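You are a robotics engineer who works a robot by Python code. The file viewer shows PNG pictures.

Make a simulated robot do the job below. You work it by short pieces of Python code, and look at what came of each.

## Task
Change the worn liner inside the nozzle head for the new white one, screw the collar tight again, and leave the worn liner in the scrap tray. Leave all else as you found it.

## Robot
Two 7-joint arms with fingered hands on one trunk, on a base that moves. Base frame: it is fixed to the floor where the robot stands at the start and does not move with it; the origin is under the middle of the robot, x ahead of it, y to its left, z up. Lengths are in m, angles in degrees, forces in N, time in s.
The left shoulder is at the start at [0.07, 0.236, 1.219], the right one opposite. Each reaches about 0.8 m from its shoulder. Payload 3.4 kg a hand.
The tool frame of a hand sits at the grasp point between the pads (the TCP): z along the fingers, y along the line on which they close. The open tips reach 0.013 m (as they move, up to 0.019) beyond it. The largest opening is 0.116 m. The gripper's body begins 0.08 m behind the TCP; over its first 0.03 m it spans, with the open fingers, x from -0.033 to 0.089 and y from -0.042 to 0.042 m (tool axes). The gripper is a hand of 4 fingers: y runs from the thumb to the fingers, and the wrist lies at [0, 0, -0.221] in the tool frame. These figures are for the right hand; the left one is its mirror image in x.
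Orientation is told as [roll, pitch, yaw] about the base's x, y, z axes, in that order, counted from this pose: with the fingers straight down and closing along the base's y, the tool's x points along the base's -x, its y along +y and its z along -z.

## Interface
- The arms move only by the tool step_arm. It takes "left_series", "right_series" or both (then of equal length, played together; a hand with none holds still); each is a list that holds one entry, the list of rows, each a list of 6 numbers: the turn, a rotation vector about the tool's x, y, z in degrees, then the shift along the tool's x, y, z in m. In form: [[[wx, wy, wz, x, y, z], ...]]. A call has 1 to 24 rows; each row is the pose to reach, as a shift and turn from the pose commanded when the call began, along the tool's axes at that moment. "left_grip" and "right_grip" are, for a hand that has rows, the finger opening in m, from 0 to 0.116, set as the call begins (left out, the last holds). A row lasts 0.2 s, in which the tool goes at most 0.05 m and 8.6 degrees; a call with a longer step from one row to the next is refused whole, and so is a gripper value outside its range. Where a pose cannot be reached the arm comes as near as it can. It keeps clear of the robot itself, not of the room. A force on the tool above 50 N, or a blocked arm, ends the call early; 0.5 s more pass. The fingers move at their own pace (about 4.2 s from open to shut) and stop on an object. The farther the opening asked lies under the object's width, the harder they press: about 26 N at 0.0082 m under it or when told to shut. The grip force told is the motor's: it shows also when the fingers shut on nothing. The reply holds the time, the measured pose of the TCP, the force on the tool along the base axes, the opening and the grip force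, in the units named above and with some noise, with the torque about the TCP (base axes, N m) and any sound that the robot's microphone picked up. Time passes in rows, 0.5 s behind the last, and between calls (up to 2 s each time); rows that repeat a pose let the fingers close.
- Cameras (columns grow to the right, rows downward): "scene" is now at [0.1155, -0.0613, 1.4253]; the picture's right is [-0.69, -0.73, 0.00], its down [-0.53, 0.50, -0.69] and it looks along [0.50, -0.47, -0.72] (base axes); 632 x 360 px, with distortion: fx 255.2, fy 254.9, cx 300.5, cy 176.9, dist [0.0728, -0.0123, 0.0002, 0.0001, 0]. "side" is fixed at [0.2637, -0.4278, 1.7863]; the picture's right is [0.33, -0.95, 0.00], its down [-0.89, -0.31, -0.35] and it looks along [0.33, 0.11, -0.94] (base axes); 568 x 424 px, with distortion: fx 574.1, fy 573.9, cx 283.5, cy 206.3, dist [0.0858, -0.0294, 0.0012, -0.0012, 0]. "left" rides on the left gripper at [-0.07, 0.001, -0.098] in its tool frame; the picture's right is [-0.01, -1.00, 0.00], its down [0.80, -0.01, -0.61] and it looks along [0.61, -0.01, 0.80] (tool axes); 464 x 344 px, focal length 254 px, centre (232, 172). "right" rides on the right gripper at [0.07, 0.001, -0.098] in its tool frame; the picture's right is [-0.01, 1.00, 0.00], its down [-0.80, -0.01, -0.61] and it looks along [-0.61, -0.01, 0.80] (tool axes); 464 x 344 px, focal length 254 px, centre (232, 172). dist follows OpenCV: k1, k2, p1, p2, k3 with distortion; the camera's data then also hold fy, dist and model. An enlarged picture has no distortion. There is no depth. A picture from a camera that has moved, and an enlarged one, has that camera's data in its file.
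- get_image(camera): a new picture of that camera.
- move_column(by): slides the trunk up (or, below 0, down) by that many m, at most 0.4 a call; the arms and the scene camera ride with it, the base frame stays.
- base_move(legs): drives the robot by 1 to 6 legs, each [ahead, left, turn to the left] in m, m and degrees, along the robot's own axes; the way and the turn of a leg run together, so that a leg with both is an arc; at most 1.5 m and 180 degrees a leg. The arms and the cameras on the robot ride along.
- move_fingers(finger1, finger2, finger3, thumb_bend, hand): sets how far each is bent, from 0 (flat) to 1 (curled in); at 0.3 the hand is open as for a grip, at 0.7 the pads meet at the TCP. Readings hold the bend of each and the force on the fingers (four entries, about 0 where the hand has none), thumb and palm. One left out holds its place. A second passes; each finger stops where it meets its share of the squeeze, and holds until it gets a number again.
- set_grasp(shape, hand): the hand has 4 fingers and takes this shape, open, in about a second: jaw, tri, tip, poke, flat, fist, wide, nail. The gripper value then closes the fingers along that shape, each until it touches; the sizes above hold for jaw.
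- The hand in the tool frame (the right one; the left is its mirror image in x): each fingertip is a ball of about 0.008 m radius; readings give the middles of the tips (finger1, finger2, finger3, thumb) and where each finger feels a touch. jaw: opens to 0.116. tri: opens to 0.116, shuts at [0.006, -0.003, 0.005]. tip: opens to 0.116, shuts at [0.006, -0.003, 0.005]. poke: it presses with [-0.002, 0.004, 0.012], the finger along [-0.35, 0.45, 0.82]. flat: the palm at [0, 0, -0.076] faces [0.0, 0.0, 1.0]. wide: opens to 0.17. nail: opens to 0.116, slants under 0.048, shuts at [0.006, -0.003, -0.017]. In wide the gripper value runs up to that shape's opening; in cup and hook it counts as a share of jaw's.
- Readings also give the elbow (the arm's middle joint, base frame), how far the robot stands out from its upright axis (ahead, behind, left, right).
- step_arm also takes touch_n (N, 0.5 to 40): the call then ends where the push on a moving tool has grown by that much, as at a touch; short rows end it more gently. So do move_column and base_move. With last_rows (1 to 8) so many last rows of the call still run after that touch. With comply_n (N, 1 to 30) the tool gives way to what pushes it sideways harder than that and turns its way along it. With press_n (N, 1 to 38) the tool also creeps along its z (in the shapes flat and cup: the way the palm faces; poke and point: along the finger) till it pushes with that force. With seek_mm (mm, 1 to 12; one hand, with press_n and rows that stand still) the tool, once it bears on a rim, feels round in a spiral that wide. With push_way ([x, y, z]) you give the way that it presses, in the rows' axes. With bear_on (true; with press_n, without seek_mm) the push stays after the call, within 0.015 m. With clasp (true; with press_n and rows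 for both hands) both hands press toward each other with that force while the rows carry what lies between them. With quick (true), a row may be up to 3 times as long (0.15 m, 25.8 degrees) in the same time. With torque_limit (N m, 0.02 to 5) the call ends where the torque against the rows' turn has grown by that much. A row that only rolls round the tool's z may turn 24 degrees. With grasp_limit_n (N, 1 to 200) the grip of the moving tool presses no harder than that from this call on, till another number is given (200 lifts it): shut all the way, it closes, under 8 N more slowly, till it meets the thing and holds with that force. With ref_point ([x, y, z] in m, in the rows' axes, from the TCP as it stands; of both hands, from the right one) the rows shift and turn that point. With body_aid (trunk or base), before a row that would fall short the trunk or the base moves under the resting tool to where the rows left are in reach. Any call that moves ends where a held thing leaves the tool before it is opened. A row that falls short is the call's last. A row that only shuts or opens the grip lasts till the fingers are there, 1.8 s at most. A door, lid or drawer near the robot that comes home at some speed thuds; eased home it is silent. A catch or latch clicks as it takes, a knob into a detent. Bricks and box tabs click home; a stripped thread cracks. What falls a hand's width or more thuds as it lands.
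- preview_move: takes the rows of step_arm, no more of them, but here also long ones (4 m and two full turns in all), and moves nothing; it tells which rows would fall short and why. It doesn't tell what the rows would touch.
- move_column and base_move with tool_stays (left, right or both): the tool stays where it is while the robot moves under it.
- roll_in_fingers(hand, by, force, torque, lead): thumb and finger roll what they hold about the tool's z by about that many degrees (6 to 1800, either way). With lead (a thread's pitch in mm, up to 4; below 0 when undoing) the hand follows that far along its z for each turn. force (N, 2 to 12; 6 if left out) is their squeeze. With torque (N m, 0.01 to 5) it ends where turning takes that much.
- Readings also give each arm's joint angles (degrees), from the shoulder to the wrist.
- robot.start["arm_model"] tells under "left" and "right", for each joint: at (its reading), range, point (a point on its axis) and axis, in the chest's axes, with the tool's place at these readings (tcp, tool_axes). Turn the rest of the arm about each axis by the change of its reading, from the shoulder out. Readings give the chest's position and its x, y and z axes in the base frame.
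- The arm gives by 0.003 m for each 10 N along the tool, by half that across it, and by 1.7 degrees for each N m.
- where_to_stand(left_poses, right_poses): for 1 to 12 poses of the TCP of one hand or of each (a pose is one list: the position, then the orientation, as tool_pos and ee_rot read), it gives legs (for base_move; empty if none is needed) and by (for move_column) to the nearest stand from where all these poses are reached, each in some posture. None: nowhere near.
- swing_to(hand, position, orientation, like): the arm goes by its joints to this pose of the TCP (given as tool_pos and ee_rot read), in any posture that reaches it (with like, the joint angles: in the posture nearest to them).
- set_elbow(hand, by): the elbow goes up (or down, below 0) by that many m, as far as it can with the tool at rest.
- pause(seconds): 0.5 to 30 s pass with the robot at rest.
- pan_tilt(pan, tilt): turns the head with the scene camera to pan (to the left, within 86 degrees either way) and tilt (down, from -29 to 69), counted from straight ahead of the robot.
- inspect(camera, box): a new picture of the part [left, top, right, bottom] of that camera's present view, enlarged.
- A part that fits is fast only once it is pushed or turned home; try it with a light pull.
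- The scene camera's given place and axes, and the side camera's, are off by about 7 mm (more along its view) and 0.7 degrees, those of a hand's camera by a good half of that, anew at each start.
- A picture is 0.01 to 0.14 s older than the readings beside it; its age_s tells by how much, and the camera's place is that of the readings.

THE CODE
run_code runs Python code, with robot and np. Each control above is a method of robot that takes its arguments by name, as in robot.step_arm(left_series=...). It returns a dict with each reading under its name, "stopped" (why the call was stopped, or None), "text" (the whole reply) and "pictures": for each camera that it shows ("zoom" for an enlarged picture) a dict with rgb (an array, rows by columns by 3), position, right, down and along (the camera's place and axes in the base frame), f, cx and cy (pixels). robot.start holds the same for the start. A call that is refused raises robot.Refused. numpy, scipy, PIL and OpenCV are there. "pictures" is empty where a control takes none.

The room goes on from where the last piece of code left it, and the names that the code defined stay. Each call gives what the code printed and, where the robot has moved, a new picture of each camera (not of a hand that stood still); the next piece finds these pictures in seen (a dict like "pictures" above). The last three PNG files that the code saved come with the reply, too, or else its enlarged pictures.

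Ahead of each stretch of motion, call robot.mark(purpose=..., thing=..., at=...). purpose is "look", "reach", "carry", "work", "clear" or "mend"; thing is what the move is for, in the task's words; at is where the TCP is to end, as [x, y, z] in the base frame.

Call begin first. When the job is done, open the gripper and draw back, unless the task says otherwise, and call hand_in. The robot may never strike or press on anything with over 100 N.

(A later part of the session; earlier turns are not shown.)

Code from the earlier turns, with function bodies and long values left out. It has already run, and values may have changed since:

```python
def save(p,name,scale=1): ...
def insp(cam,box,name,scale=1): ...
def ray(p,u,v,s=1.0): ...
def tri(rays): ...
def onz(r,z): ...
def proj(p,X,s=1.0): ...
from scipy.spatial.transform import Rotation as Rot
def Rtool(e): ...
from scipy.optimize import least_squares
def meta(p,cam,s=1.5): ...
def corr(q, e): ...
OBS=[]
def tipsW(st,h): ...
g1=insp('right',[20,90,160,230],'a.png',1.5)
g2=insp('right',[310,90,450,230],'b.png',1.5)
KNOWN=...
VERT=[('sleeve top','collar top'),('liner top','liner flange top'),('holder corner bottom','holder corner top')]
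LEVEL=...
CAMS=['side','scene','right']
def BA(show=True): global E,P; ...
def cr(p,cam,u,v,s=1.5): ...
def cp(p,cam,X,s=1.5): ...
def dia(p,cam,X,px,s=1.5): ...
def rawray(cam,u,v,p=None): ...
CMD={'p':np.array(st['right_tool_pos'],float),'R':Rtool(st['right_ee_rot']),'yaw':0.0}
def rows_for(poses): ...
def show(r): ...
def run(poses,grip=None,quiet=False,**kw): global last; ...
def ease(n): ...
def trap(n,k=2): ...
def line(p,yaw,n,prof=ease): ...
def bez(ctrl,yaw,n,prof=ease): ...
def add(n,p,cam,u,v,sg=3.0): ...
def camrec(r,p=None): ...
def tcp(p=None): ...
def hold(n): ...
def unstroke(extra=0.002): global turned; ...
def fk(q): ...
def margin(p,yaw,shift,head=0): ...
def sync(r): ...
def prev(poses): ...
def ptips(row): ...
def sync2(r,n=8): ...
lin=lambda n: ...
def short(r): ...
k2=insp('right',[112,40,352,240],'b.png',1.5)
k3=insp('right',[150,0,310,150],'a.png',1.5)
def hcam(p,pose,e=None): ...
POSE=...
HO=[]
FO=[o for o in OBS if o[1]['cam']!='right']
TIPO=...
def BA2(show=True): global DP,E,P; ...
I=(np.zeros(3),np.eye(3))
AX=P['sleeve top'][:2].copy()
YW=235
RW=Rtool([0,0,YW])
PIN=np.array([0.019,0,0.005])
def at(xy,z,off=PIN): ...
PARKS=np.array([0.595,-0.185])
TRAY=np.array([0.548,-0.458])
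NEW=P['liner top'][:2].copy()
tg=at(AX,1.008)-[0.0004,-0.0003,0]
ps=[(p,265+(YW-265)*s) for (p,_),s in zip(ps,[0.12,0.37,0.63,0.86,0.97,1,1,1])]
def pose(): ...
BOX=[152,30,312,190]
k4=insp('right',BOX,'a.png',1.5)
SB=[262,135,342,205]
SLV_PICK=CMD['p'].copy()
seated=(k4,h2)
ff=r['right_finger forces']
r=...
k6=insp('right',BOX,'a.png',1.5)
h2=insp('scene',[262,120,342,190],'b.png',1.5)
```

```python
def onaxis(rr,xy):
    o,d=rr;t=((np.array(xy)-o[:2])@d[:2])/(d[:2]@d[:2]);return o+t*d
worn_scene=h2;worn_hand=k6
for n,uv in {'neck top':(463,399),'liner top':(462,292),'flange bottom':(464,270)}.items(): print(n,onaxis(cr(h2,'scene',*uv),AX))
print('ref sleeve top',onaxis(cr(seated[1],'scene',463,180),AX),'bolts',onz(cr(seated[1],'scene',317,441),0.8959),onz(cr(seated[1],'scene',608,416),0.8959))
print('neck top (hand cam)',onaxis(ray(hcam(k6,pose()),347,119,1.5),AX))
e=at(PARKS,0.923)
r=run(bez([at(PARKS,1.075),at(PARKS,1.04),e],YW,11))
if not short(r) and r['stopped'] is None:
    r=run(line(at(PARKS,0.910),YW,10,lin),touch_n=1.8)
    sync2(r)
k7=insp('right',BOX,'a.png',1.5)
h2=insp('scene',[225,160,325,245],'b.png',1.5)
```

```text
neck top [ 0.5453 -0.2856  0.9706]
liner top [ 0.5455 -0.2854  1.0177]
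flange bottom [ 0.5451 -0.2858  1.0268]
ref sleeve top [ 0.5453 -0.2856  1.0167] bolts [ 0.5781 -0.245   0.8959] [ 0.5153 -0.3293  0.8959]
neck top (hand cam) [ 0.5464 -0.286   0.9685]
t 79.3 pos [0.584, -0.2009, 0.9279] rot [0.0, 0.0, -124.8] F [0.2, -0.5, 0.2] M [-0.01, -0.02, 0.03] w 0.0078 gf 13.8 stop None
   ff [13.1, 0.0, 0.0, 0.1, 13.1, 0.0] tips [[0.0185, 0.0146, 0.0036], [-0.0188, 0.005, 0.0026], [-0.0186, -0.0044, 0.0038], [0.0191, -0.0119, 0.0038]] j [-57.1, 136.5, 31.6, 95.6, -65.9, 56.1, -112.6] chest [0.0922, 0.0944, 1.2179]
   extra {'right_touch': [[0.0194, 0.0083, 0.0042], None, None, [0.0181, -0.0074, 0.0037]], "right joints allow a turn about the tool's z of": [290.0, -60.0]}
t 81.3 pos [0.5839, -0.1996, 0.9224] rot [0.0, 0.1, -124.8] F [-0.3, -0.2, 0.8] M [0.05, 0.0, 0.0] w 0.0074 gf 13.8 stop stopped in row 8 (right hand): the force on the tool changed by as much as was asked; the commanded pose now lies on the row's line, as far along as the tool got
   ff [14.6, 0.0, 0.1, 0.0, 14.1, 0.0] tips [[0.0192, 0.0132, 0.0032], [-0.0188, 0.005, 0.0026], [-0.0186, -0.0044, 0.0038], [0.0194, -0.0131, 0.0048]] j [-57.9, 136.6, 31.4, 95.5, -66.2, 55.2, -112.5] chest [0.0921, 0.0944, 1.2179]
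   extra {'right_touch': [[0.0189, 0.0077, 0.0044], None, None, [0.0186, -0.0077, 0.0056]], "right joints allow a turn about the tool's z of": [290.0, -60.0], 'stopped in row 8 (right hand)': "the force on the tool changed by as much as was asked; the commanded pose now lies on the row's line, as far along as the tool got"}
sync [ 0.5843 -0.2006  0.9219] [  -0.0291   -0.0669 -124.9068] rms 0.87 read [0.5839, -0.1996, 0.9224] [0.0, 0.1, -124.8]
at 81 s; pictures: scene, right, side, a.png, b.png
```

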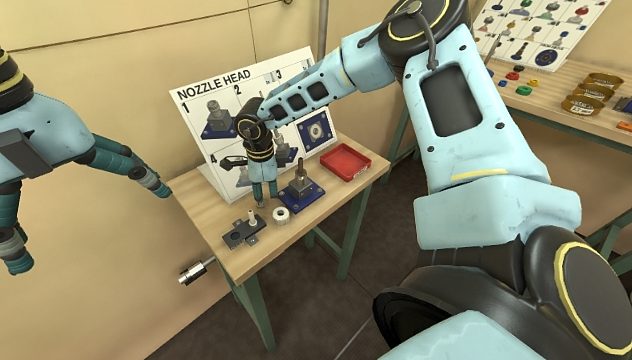

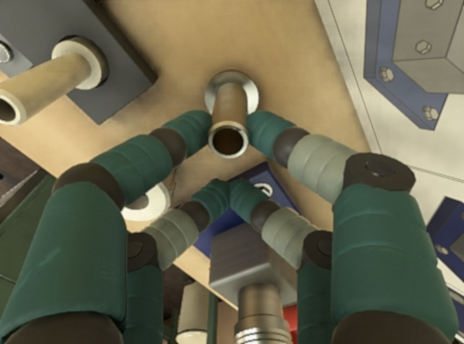

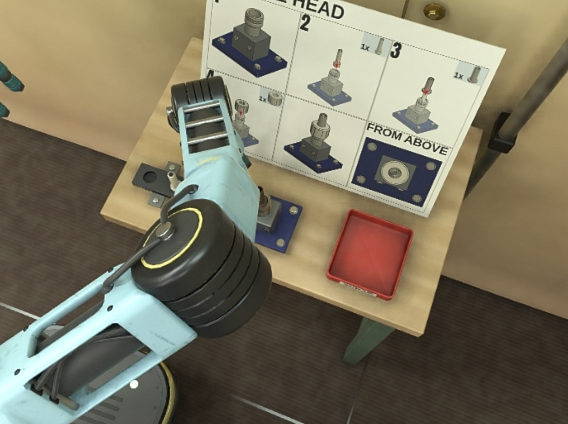

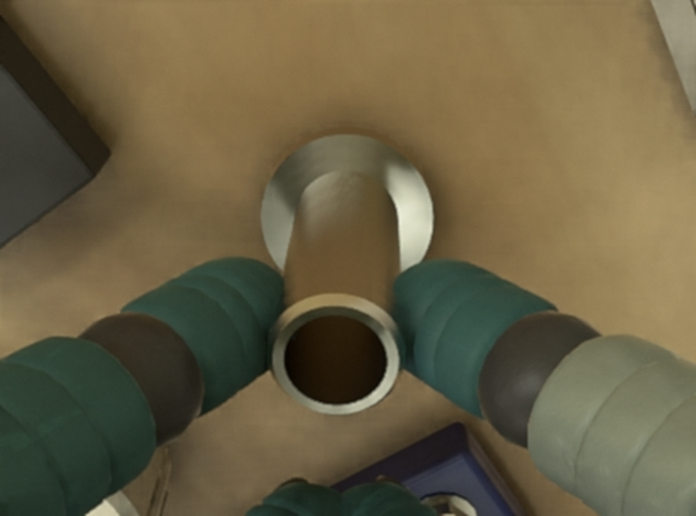

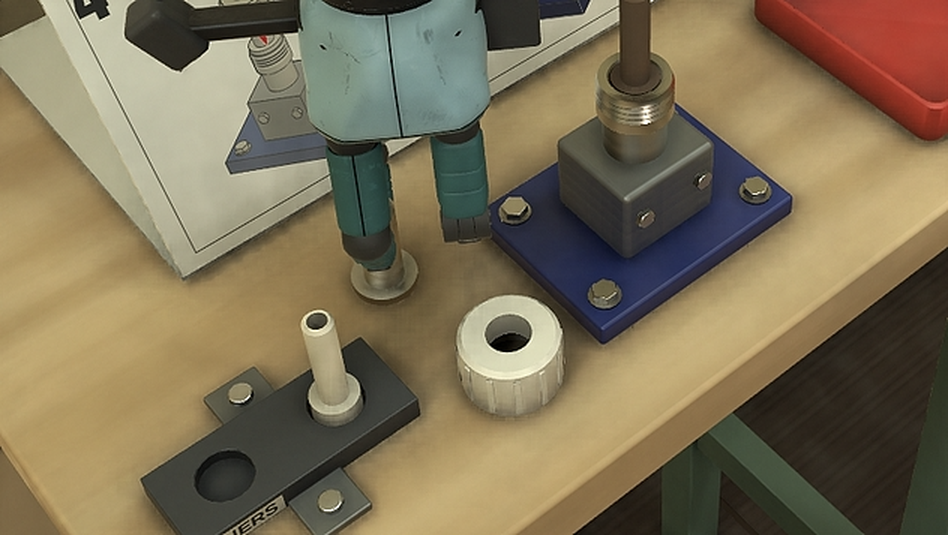

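```python
SLV_PARK=CMD['p'].copy()
l2=insp('right',[0,20,170,140],'c.png',1.5);l2pose=pose()
robot.mark(purpose='clear',thing='nozzle sleeve',at=at(PARKS,0.97).round(4).tolist())
r=run(hold(4)+line(SLV_PARK+[0,0,0.045],YW,4),grip=0.028)
k8=insp('right',[152,0,312,160],'c.png',1.5);k8pose=pose()
tg=at(AX,1.006)-[0.0003,-0.0005,0]
robot.mark(purpose='reach',thing='worn liner',at=tg.round(4).tolist())
ps=bez([at(PARKS,1.07),at(PARKS,1.07),tg+[0,0,0.06],tg+[0,0,0.05],tg],YW,13)
print(np.array([p+RW@PIN for p,_ in ps]))
r=run(ps)
k9=insp('right',BOX,'a.png',1.5);k9pose=pose()
h2=insp('scene',[235,135,355,230],'b.png',1.5)
print('expect liner top at',proj(hcam(k9,I),[0.019,0,0.005-(1.016-1.006)],1.5))
```

```text
t 84.1 pos [0.5836, -0.2, 0.9661] rot [0.0, 0.1, -124.8] F [0.3, 0.0, -0.3] M [-0.01, -0.04, -0.02] w 0.0278 gf 0.1 stop None
   ff [0.1, 0.0, 0.1, 0.0, 0.1, 0.0] tips [[0.0191, 0.0219, 0.0047], [-0.0187, 0.0211, 0.006], [-0.02, -0.0206, 0.006], [0.019, -0.0221, 0.0047]] j [-51.5, 135.2, 32.0, 97.3, -64.1, 60.8, -113.2] chest [0.092, 0.0945, 1.2179]
   extra {"right joints allow a turn about the tool's z of": [290.0, -60.0]}
[[ 0.5952 -0.1851  0.9651]
 [ 0.5952 -0.1851  0.9748]
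 [ 0.5951 -0.1852  0.9902]
 [ 0.5945 -0.1862  1.0105]
 [ 0.5922 -0.1907  1.034 ]
 [ 0.5848 -0.2055  1.0539]
 [ 0.5732 -0.2287  1.061 ]
 [ 0.5615 -0.2522  1.0591]
 [ 0.5516 -0.2721  1.0503]
 [ 0.5463 -0.2827  1.0341]
 [ 0.5453 -0.2847  1.0189]
 [ 0.5452 -0.2849  1.0093]
 [ 0.5452 -0.2849  1.006 ]]
t 87.2 pos [0.5322, -0.3018, 1.0106] rot [0.0, 0.0, -124.8] F [0.5, 0.9, -0.2] M [0.01, -0.03, -0.02] w 0.0278 gf 0.0 stop None
   ff [0.0, 0.0, 0.0, 0.0, 0.0, 0.1] tips [[0.0191, 0.0219, 0.0047], [-0.0187, 0.0211, 0.006], [-0.02, -0.0206, 0.006], [0.019, -0.0221, 0.0047]] j [-32.0, 113.8, 22.7, 103.3, -72.6, 74.6, -123.1] chest [0.0916, 0.0939, 1.218]
   extra {"right joints allow a turn about the tool's z of": [310.0, -50.0]}
expect liner top at [337.5293 351.8379]
at 87 s; pictures: scene, right, side, c.png, a.png, b.png
```

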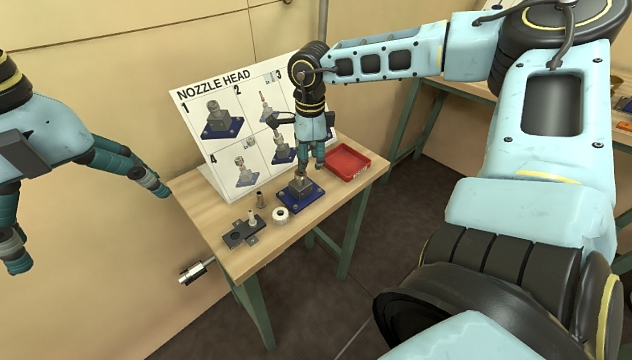

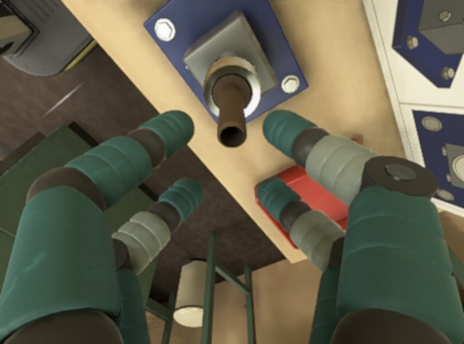

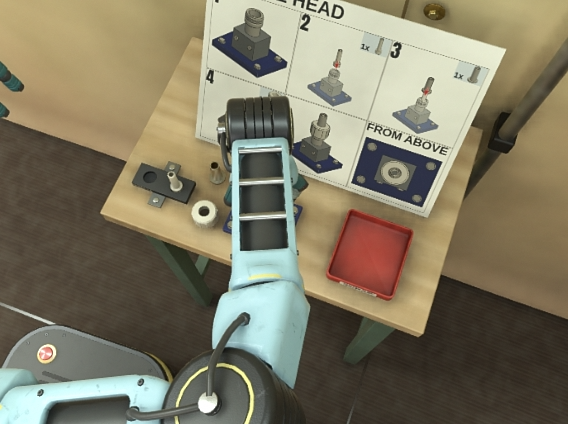

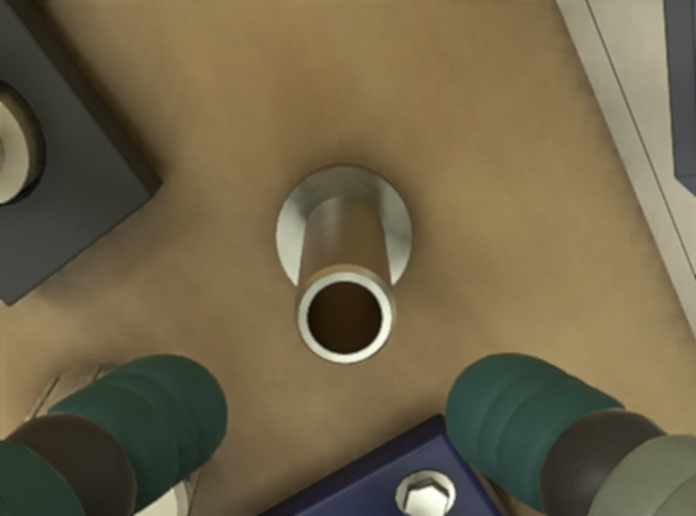

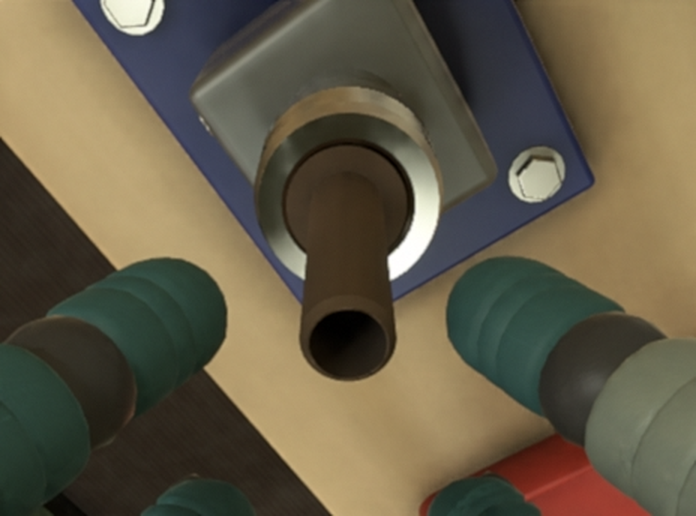

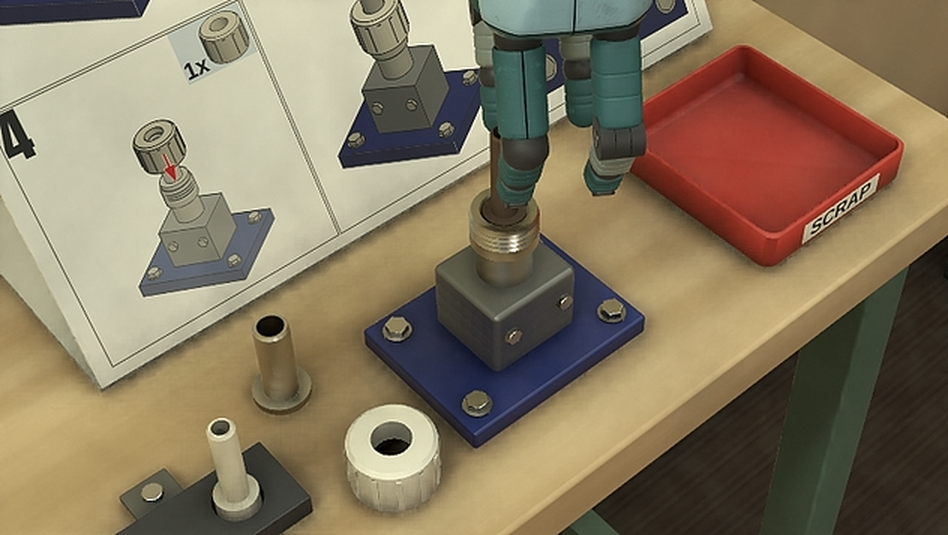

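```python
worn_seated=(k9,h2)
WORN_PICK=CMD['p']+RW@[0.0003,0.0008,0]
r=run([(WORN_PICK,YW)]*7,grip=0.0,grasp_limit_n=12)
k5=insp('right',BOX,'c.png',1.5)
ff=r['right_finger forces']
if r['stopped'] is None and ff[0]>4 and max(ff[3],ff[4])>4:
    robot.mark(purpose='carry',thing='worn liner',at=at(TRAY,0.93).round(4).tolist())
    r=run(line(WORN_PICK+[0,0,0.028],YW,5),touch_n=8)
    if r['stopped']: sync2(r)
k6=insp('right',BOX,'a.png',1.5)
h2=insp('scene',[262,130,342,200],'b.png',1.5)
```

```text
t 90.0 pos [0.5341, -0.3021, 1.012] rot [0.0, 0.0, -124.8] F [-0.6, -0.5, 0.7] M [0.01, -0.03, 0.0] w 0.0026 gf 5.0 stop None
   ff [5.5, 0.1, 0.1, 0.0, 5.8, 0.1] tips [[0.0191, 0.0145, 0.0046], [-0.0189, 0.0062, 0.0022], [-0.0193, -0.0061, 0.0037], [0.0192, -0.008, 0.0049]] j [-32.4, 114.0, 23.0, 102.9, -72.5, 74.6, -123.3] chest [0.0915, 0.0941, 1.218]
   extra {'left_mean force': [-0.22, -0.18, 0.02], 'right_mean force': [-0.2, 0.04, 0.12], 'right_touch': [[0.0196, 0.01, 0.0042], None, None, [0.0198, -0.0026, 0.0057]], "right joints allow a turn about the tool's z of": [310.0, -50.0]}
t 91.8 pos [0.5347, -0.2997, 1.0394] rot [0.0, 0.0, -124.8] F [-0.2, -0.3, 0.1] M [0.0, 0.0, 0.03] w 0.0023 gf 5.7 stop None
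   ff [5.6, 0.0, 0.1, 0.0, 5.4, 0.1] tips [[0.0191, 0.0145, 0.0046], [-0.0189, 0.0062, 0.0022], [-0.0193, -0.0061, 0.0037], [0.0192, -0.008, 0.0049]] j [-28.9, 114.3, 23.7, 102.5, -70.7, 78.5, -123.7] chest [0.0916, 0.094, 1.218]
   extra {'right_touch': [[0.0184, 0.0098, 0.0049], None, None, [0.0203, -0.0024, 0.0056]], "right joints allow a turn about the tool's z of": [310.0, -50.0]}
at 92 s; pictures: scene, right, side, c.png, a.png, b.png
```

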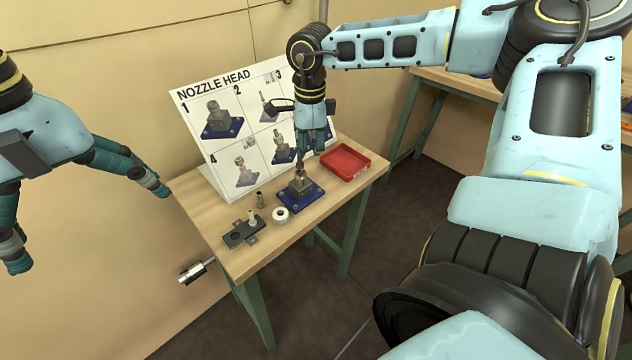

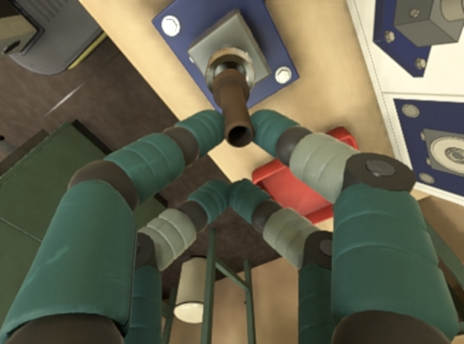

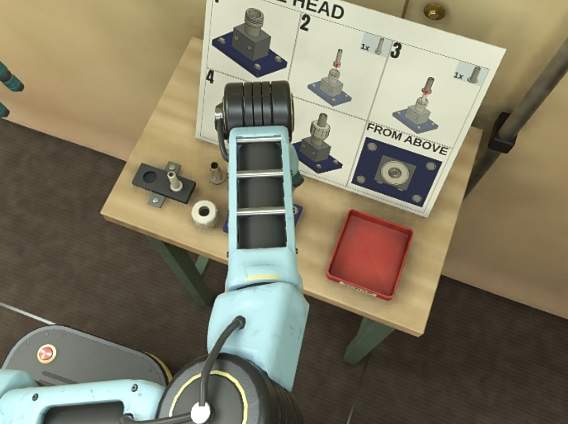

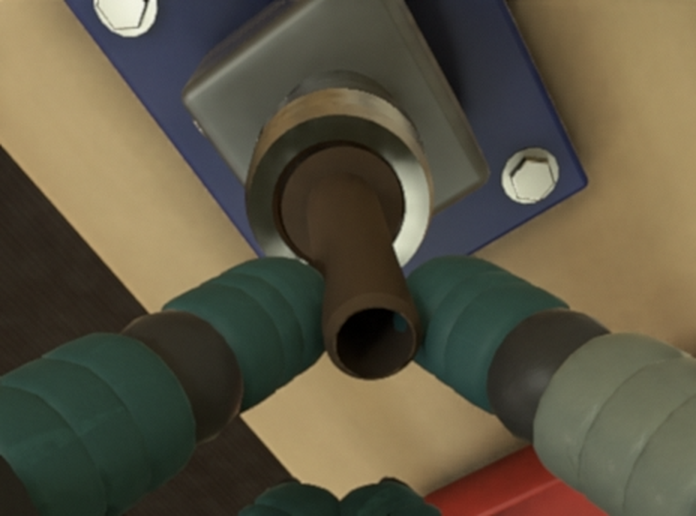

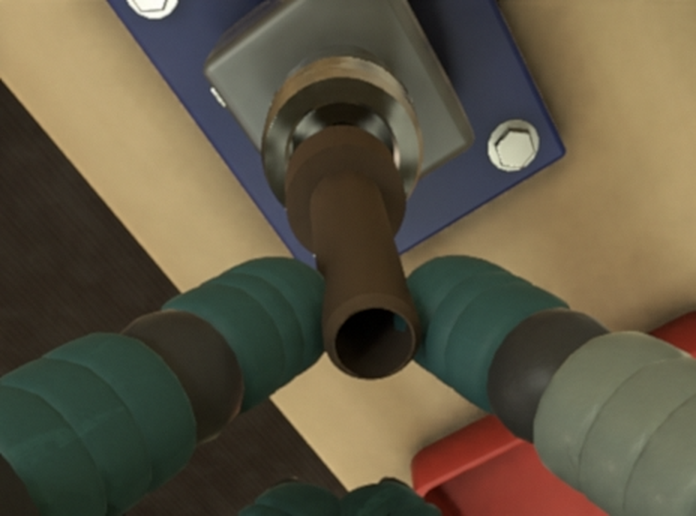

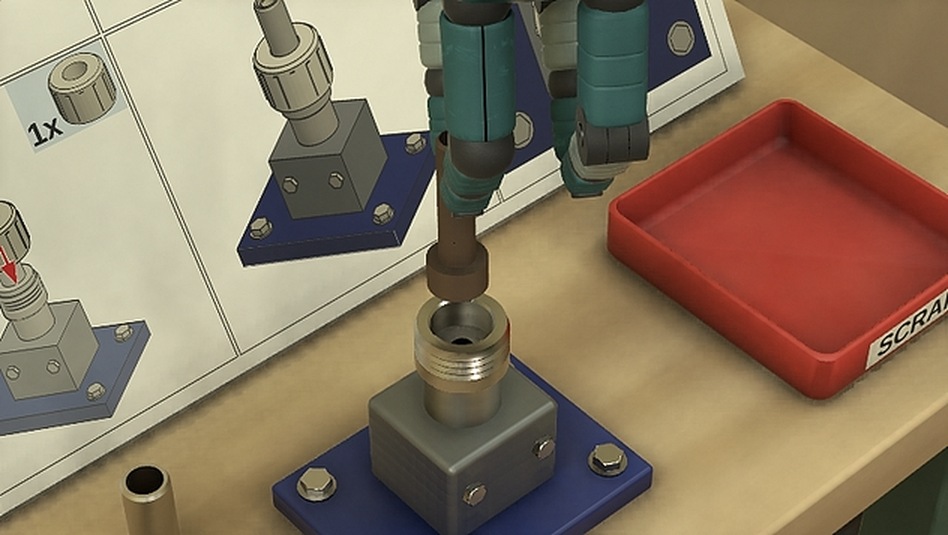

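```python
neck_scene=h2
ps=bez([at(TRAY,1.045),at(TRAY,1.02),at(TRAY,0.938)],YW,11)
assert 'every row' in prev(ps)['text']
r=run(ps)
if not short(r) and r['stopped'] is None:
    r=run(line(at(TRAY,0.925),YW,10,lin),touch_n=1.8)
    sync2(r)
k7=insp('right',[112,0,352,200],'a.png',1.5)
h2=insp('scene',[275,125,385,215],'b.png',1.5)
z6=insp('side',[125,140,315,260],'c.png',1.5)
```

```text
t 94.6 pos [0.5367, -0.4727, 0.9429] rot [0.0, 0.0, -124.8] F [-1.1, -1.2, -0.5] M [0.03, 0.02, 0.01] w 0.002 gf 5.7 stop None
   ff [6.1, 0.0, 0.0, 0.0, 5.8, 0.0] tips [[0.0191, 0.0145, 0.0046], [-0.0189, 0.0062, 0.0022], [-0.019, -0.0067, 0.0039], [0.0192, -0.008, 0.0049]] j [-47.9, 110.8, 20.7, 71.7, -66.2, 67.9, -156.0] chest [0.0916, 0.0935, 1.218]
   extra {'right_touch': [[0.0192, 0.0094, 0.0033], None, None, [0.0201, -0.0031, 0.0052]], "right joints allow a turn about the tool's z of": [360.0, -10.0]}
t 96.6 pos [0.536, -0.4735, 0.9359] rot [0.0, 0.0, -124.8] F [-0.8, -0.2, 1.5] M [0.03, 0.0, 0.02] w 0.002 gf 5.9 stop stopped in row 7 (right hand): the force on the tool changed by as much as was asked; the commanded pose now lies on the row's line, as far along as the tool got
   ff [6.7, 0.0, 0.1, 0.1, 6.7, 0.0] tips [[0.0191, 0.0145, 0.0046], [-0.0189, 0.0062, 0.0022], [-0.019, -0.0067, 0.0039], [0.0192, -0.008, 0.0049]] j [-49.3, 111.1, 20.9, 71.3, -65.6, 66.9, -156.3] chest [0.0915, 0.0937, 1.218]
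   extra {'right_touch': [[0.019, 0.0094, 0.0043], None, None, [0.0195, -0.002, 0.0048]], "right joints allow a turn about the tool's z of": [360.0, -10.0], 'stopped in row 7 (right hand)': "the force on the tool changed by as much as was asked; the commanded pose now lies on the row's line, as far along as the tool got"}
sync [ 0.5367 -0.4735  0.9364] [   0.1067    0.1193 -125.0697] rms 0.76 read [0.536, -0.4735, 0.9359] [0.0, 0.0, -124.8]
at 97 s; pictures: scene, right, side, a.png, b.png, c.png
```

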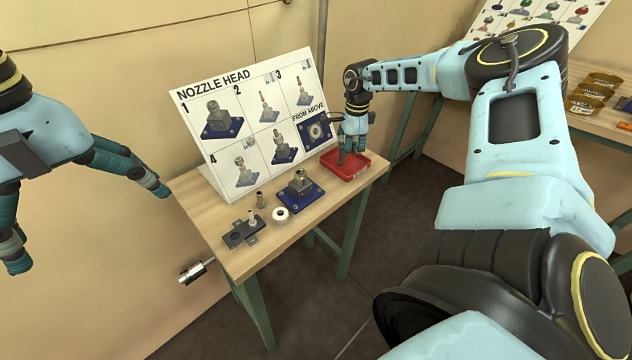

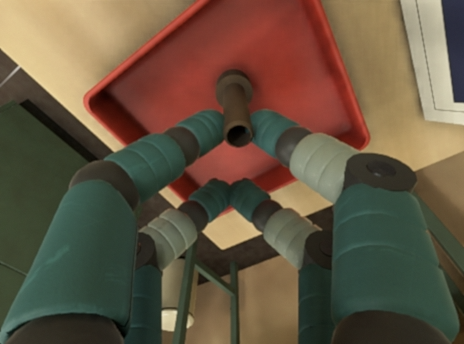

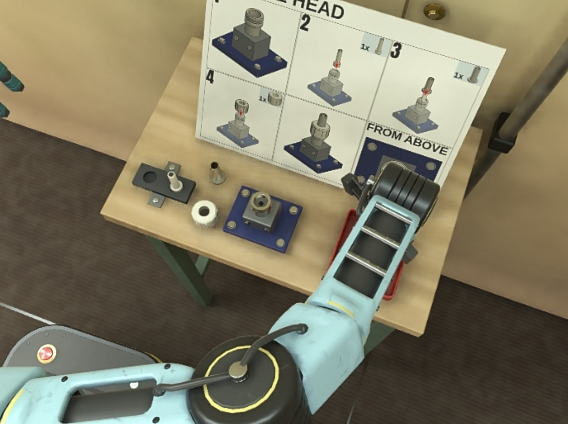

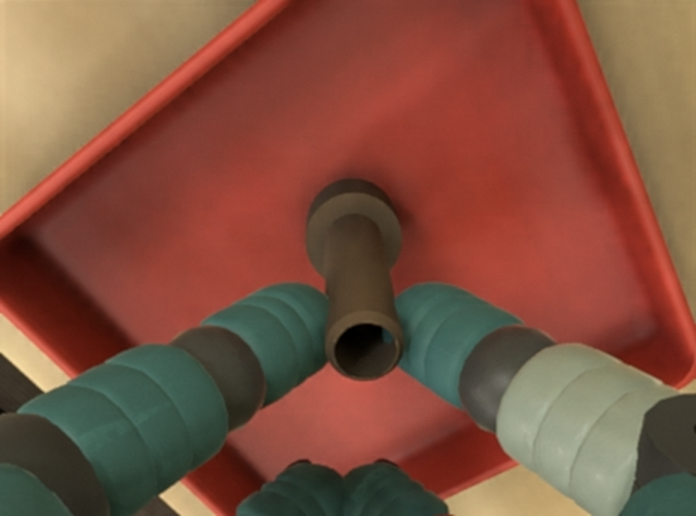

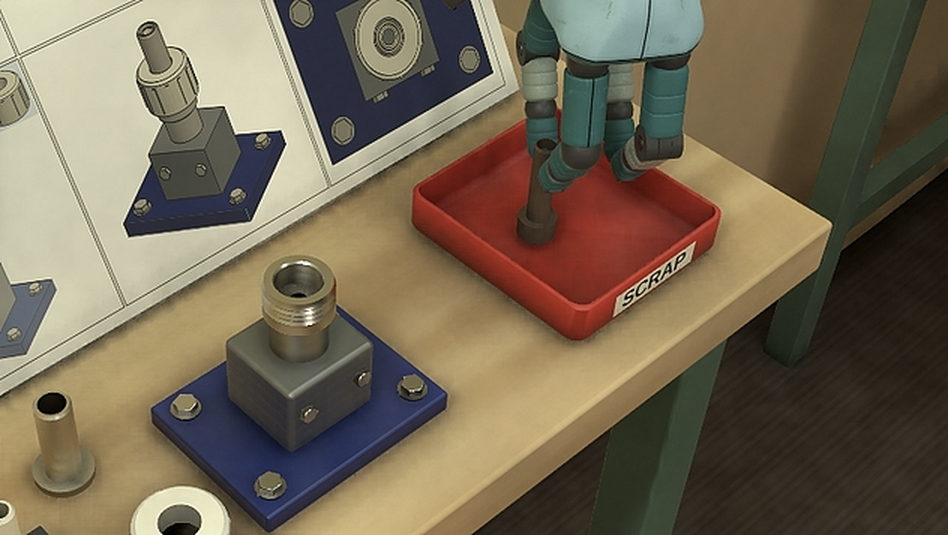

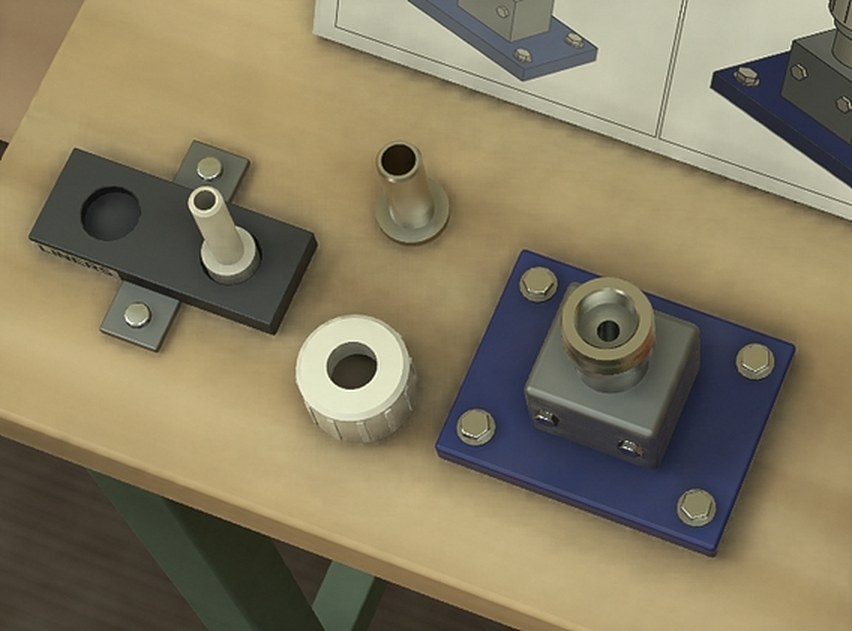

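```python
TRAY_Z=CMD['p'][2]
robot.mark(purpose='clear',thing='worn liner',at=CMD['p'].round(4).tolist())
r=robot.set_grasp(shape='jaw',hand='right');last=r;show(r)
tg=at(NEW,0.9337)
robot.mark(purpose='reach',thing='new white liner',at=tg.round(4).tolist())
ps=bez([at(TRAY,1.02),at(TRAY,1.04),tg+[0,0,0.11],tg+[0,0,0.08],tg],YW,18)
print(np.array([p+RW@PIN for p,_ in ps]))
assert 'every row' in prev(ps)['text']
r=run(ps,grip=0.020)
n1=insp('right',BOX,'a.png',1.5);n1pose=pose()
h2=insp('scene',[205,135,385,260],'b.png',1.5)
print('expect liner top at',proj(hcam(n1,I),[0.019,0,-0.005],1.5),'flange top',proj(hcam(n1,I),[0.019,0,-0.005+0.0468],1.5))
```

```text
t 97.5 pos [0.5378, -0.4718, 0.936] rot [0.0, 0.0, -124.8] F [0.1, -0.2, 0.9] M [0.02, 0.04, 0.0] w 0.1152 gf 0.0 stop None
   ff [0.1, 0.1, 0.0, 0.1, 0.1, 0.0] tips [[0.0185, 0.062, 0.0065], [-0.0186, 0.061, 0.0074], [-0.019, -0.0603, 0.0067], [0.019, -0.0644, 0.0049]] j [-49.6, 111.3, 21.0, 71.0, -65.4, 66.8, -156.4] chest [0.0916, 0.0935, 1.218]
[[ 0.5476 -0.4579  0.9348]
 [ 0.5477 -0.4578  0.9446]
 [ 0.5477 -0.4567  0.9607]
 [ 0.5479 -0.4506  0.9816]
 [ 0.5481 -0.4324  1.0012]
 [ 0.5485 -0.4041  1.0142]
 [ 0.5489 -0.3704  1.0219]
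 [ 0.5493 -0.3337  1.026 ]
 [ 0.5497 -0.2957  1.0272]
 [ 0.5501 -0.2577  1.0258]
 [ 0.5504 -0.2211  1.0217]
 [ 0.5508 -0.1874  1.0141]
 [ 0.5511 -0.1587  1.0018]
 [ 0.5513 -0.1393  0.9834]
 [ 0.5514 -0.1319  0.963 ]
 [ 0.5514 -0.1304  0.9469]
 [ 0.5514 -0.1303  0.937 ]
 [ 0.5514 -0.1303  0.9337]]
t 101.9 pos [0.5404, -0.1465, 0.9387] rot [0.0, 0.0, -124.8] F [-0.1, 0.2, -0.6] M [0.04, 0.02, 0.0] w 0.0197 gf 0.0 stop None
   ff [0.1, 0.1, 0.1, 0.1, 0.0, 0.0] tips [[0.0188, 0.0174, 0.0043], [-0.0194, 0.018, 0.0053], [-0.0188, -0.0176, 0.0052], [0.0195, -0.018, 0.0058]] j [-50.9, 139.4, 30.1, 109.4, -68.4, 53.1, -99.2] chest [0.0923, 0.0956, 1.2181]
   extra {"right joints allow a turn about the tool's z of": [270.0, -70.0]}
expect liner top at [337.5293 351.8379] flange top [339.0236 211.9213]
at 102 s; pictures: scene, right, side, a.png, b.png
```

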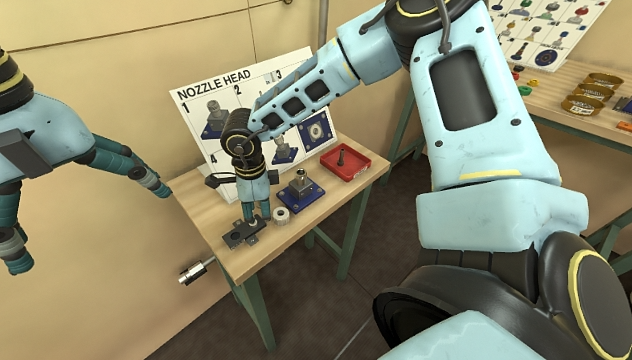

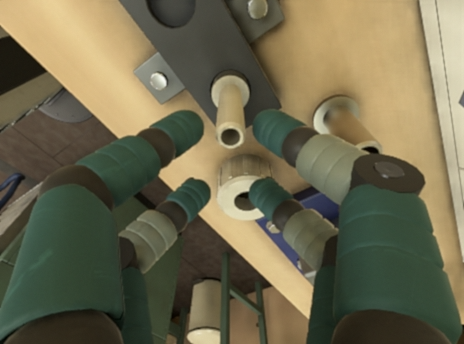

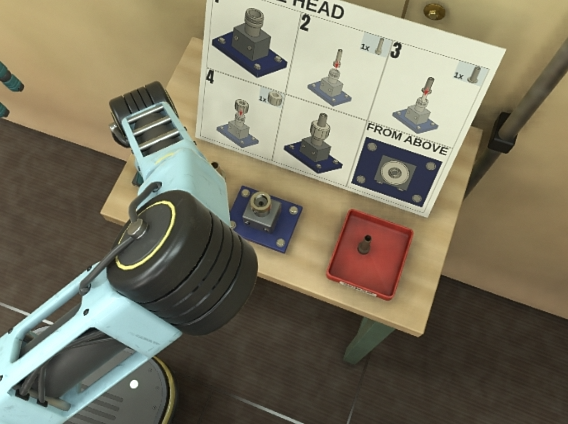

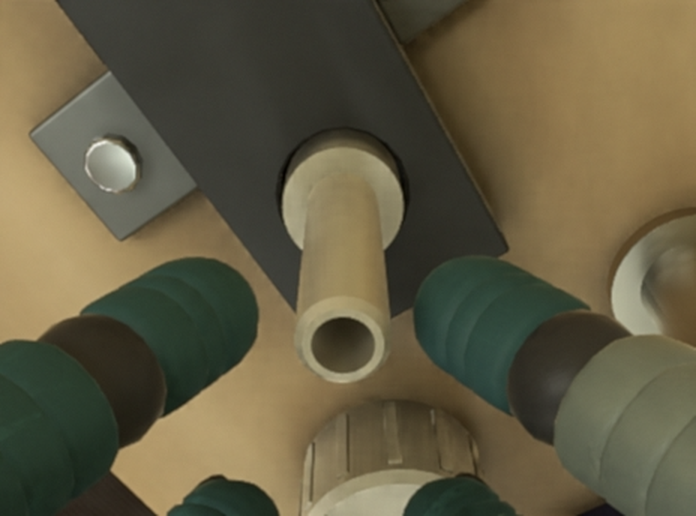

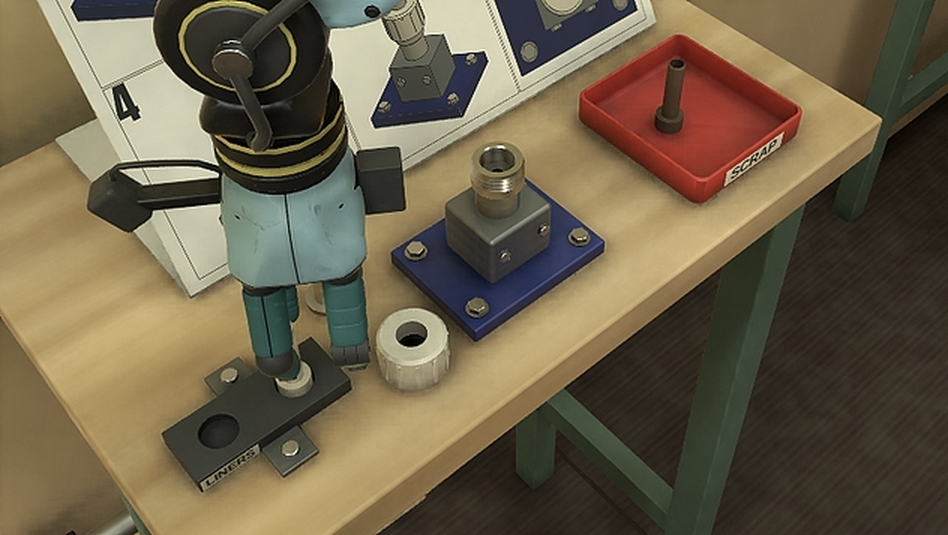

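```python
NEW_PICK=CMD['p']+RW@[0.0003,0.0003,0]
r=run([(NEW_PICK,YW)]*2,grip=0.008,grasp_limit_n=12)
n2=insp('right',BOX,'c.png',1.5)
r=run(hold(1),grip=0.0)
n3=insp('right',BOX,'a.png',1.5)
h2=insp('scene',[222,190,292,250],'b.png',1.5)
```

```text
t 103.1 pos [0.5405, -0.1466, 0.9387] rot [0.0, 0.0, -124.8] F [-0.2, -0.4, -1.0] M [0.0, 0.02, -0.03] w 0.0082 gf 3.3 stop None
   ff [3.8, 0.0, 0.0, 0.0, 3.7, 0.1] tips [[0.0185, 0.0124, 0.0036], [-0.0194, 0.0068, 0.0027], [-0.0191, -0.0073, 0.0023], [0.0192, -0.0125, 0.0039]] j [-50.9, 139.4, 30.1, 109.4, -68.4, 53.1, -99.2] chest [0.0924, 0.0956, 1.2181]
   extra {'right_touch': [[0.0195, 0.0063, 0.0038], None, None, [0.019, -0.0056, 0.0041]], "right joints allow a turn about the tool's z of": [270.0, -70.0]}
t 103.7 pos [0.5405, -0.1466, 0.9387] rot [0.0, 0.0, -124.8] F [0.1, 0.0, -1.3] M [-0.01, 0.0, 0.0] w 0.0083 gf 11.7 stop None
   ff [10.2, 0.1, 0.1, 0.1, 10.2, 0.0] tips [[0.0193, 0.0107, 0.004], [-0.0197, 0.0059, 0.002], [-0.0185, -0.0053, 0.0017], [0.0192, -0.0111, 0.0041]] j [-50.9, 139.4, 30.1, 109.4, -68.4, 53.1, -99.2] chest [0.0924, 0.0956, 1.2181]
   extra {'left_mean force': [-0.07, 0.25, 0.01], 'right_mean force': [0.31, -0.22, 0.19], 'right_touch': [[0.019, 0.006, 0.0039], None, None, [0.0186, -0.0053, 0.0038]], "right joints allow a turn about the tool's z of": [270.0, -70.0]}
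at 104 s; pictures: scene, right, side, c.png, a.png, b.png
```

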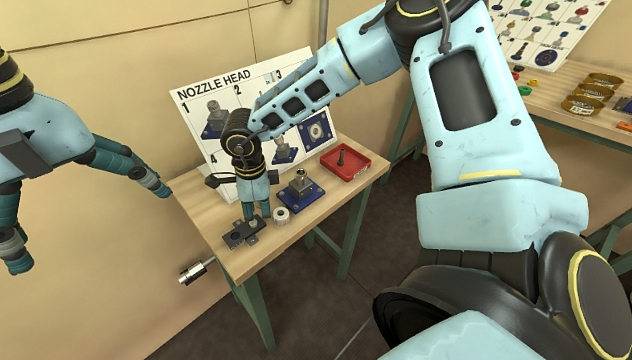

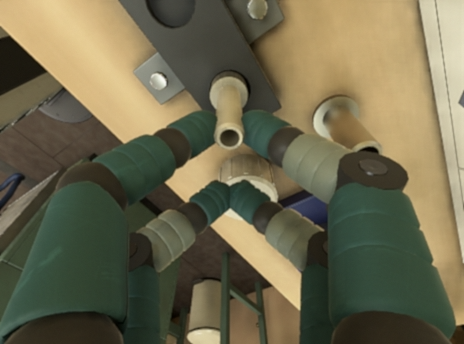

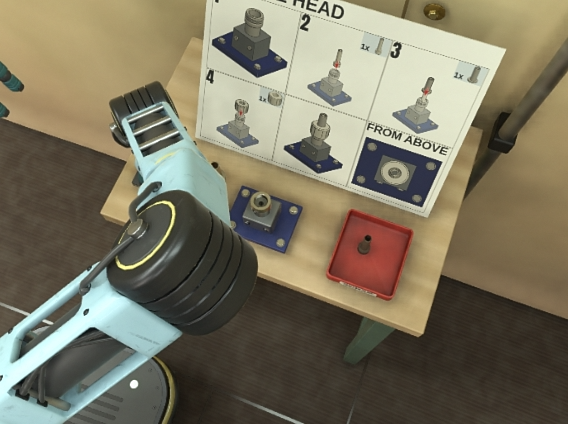

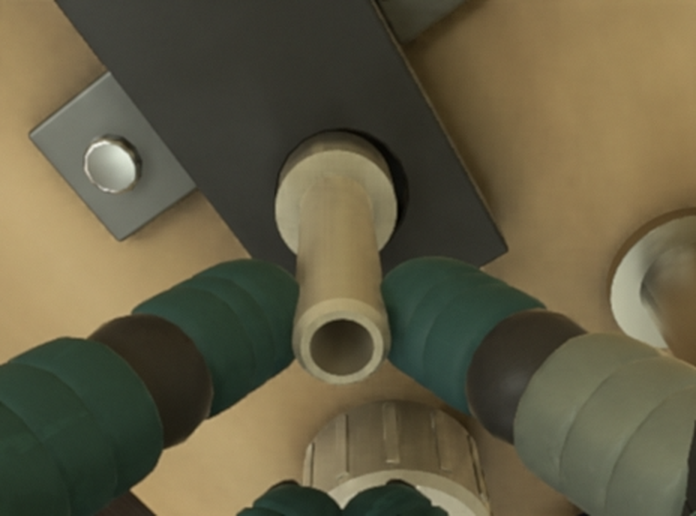

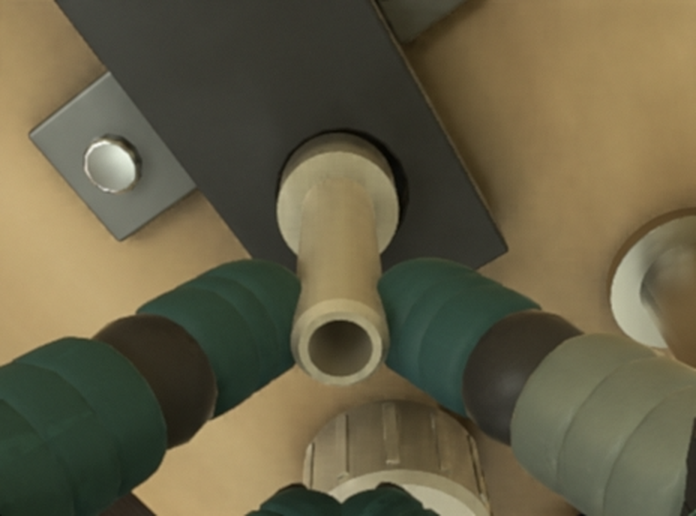

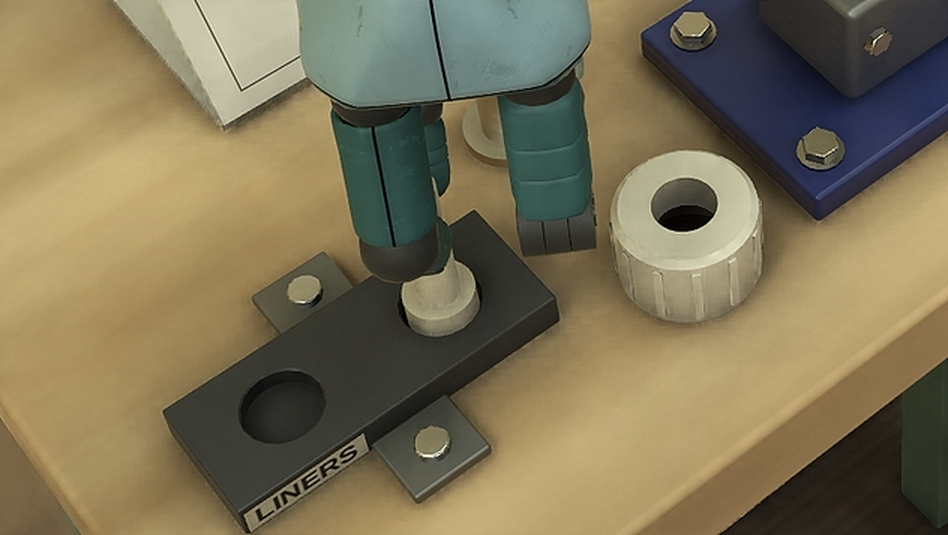

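```python
tg=at(AX,1.0225)
robot.mark(purpose='carry',thing='new white liner',at=at(AX,1.006).round(4).tolist())
ps=bez([NEW_PICK+[0,0,0.07],NEW_PICK+[0,0,0.12],tg+[0,0,0.04],tg+[0,0,0.03],tg],YW,14)
print(np.array([p+RW@PIN for p,_ in ps]))
assert 'every row' in prev(ps)['text']
r=run(ps)
B2=[182,40,282,160]
n4=insp('right',B2,'a.png',1.5);n4pose=pose()
SB2=[270,150,332,195]
h2=insp('scene',SB2,'b.png',1.5)
print(h2['f'],neck_scene['f'])
```

```text
[[ 0.5518 -0.1302  0.9368]
 [ 0.5518 -0.1303  0.9458]
 [ 0.5518 -0.1309  0.9603]
 [ 0.5516 -0.1339  0.9794]
 [ 0.5513 -0.1427  1.0007]
 [ 0.5506 -0.1595  1.0201]
 [ 0.5497 -0.1825  1.0345]
 [ 0.5486 -0.208   1.0438]
 [ 0.5476 -0.2333  1.0486]
 [ 0.5467 -0.2564  1.0494]
 [ 0.5459 -0.2751  1.0451]
 [ 0.5456 -0.2844  1.0345]
 [ 0.5455 -0.2854  1.0256]
 [ 0.5455 -0.2854  1.0225]]
t 107.0 pos [0.5358, -0.3013, 1.0275] rot [0.0, 0.0, -124.8] F [0.3, 1.3, -0.1] M [-0.06, 0.0, 0.03] w 0.008 gf 12.5 stop None
   ff [10.2, 0.0, 0.0, 0.0, 10.3, 0.0] tips [[0.0193, 0.0107, 0.004], [-0.0197, 0.0059, 0.002], [-0.0185, -0.0053, 0.0017], [0.0192, -0.0111, 0.0041]] j [-28.9, 115.5, 21.1, 102.6, -70.1, 75.7, -124.1] chest [0.0926, 0.0946, 1.2174]
   extra {'right_touch': [[0.0192, 0.0067, 0.0043], None, None, [0.0187, -0.0059, 0.0038]], "right joints allow a turn about the tool's z of": [310.0, -50.0]}
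2024.0 1304.6
at 107 s; pictures: scene, right, side, a.png, b.png
```

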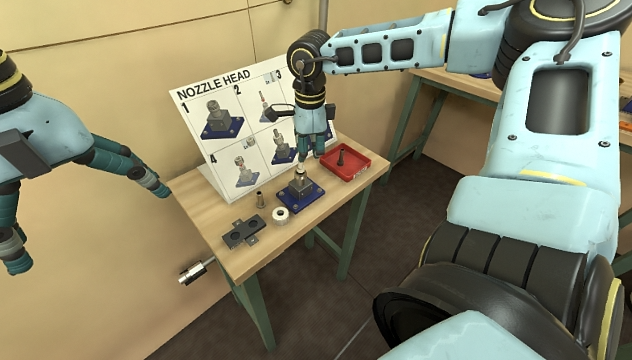

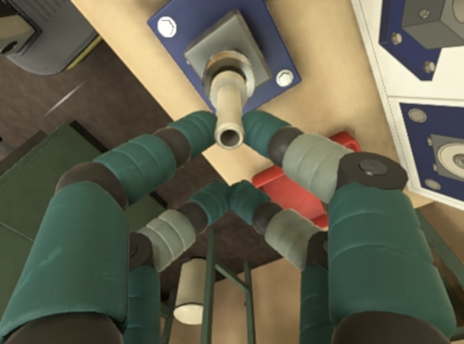

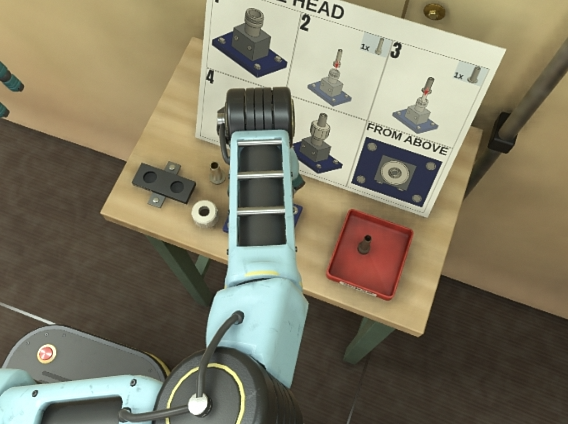

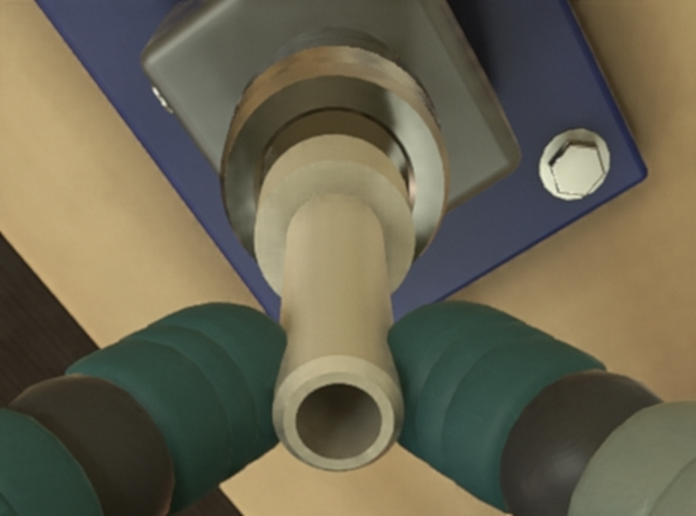

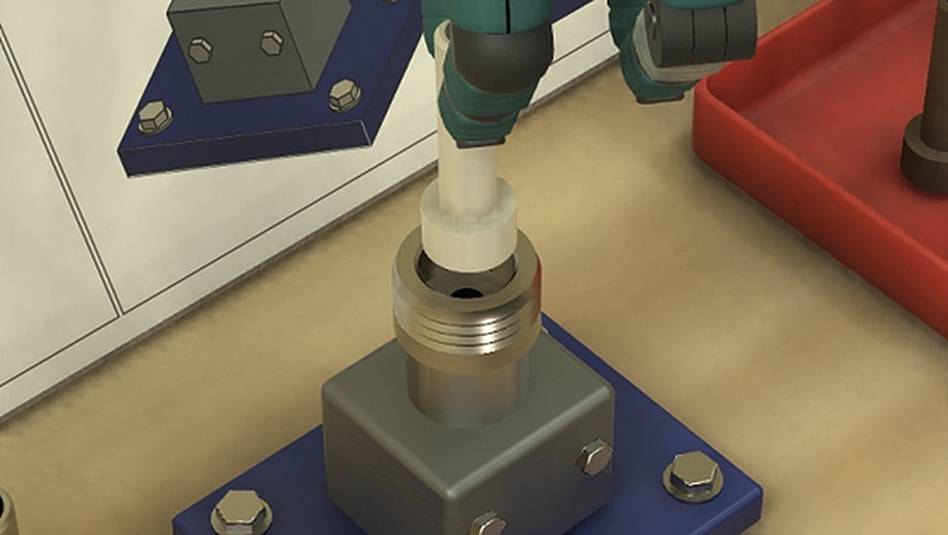

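```python
c=CMD['p']+RW@[0.0005,0.0001,0]
robot.mark(purpose='work',thing='new white liner',at=[round(c[0],4),round(c[1],4),1.011])
ps=[(np.array([c[0],c[1],z]),YW) for z in np.linspace(c[2]-0.001,1.007,12)]
r=run(ps,touch_n=3)
sync2(r)
n5=insp('right',BOX,'a.png',1.5)
h2=insp('scene',SB2,'b.png',1.5)
```

```text
t 110.2 pos [0.5344, -0.302, 1.01] rot [0.0, 0.1, -124.8] F [-0.2, -0.3, 0.2] M [0.0, 0.02, 0.01] w 0.008 gf 11.8 stop stopped in row 12 (right hand): the force on the tool changed by as much as was asked; the commanded pose now lies on the row's line, as far along as the tool got
   ff [11.1, 0.0, 0.0, 0.0, 11.1, 0.0] tips [[0.0193, 0.0107, 0.004], [-0.0197, 0.0059, 0.002], [-0.0185, -0.0053, 0.0017], [0.0192, -0.0111, 0.0041]] j [-31.2, 115.7, 20.6, 102.8, -70.9, 72.9, -123.7] chest [0.0925, 0.0947, 1.2173]
   extra {'right_touch': [[0.0194, 0.0062, 0.0036], None, None, [0.0186, -0.0063, 0.0036]], "right joints allow a turn about the tool's z of": [310.0, -50.0], 'stopped in row 12 (right hand)': "the force on the tool changed by as much as was asked; the commanded pose now lies on the row's line, as far along as the tool got"}
sync [ 0.5351 -0.3007  1.0103] [  -0.0109    0.0245 -125.0187] rms 0.87 read [0.5344, -0.302, 1.01] [0.0, 0.1, -124.8]
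at 110 s; pictures: scene, right, side, a.png, b.png
```

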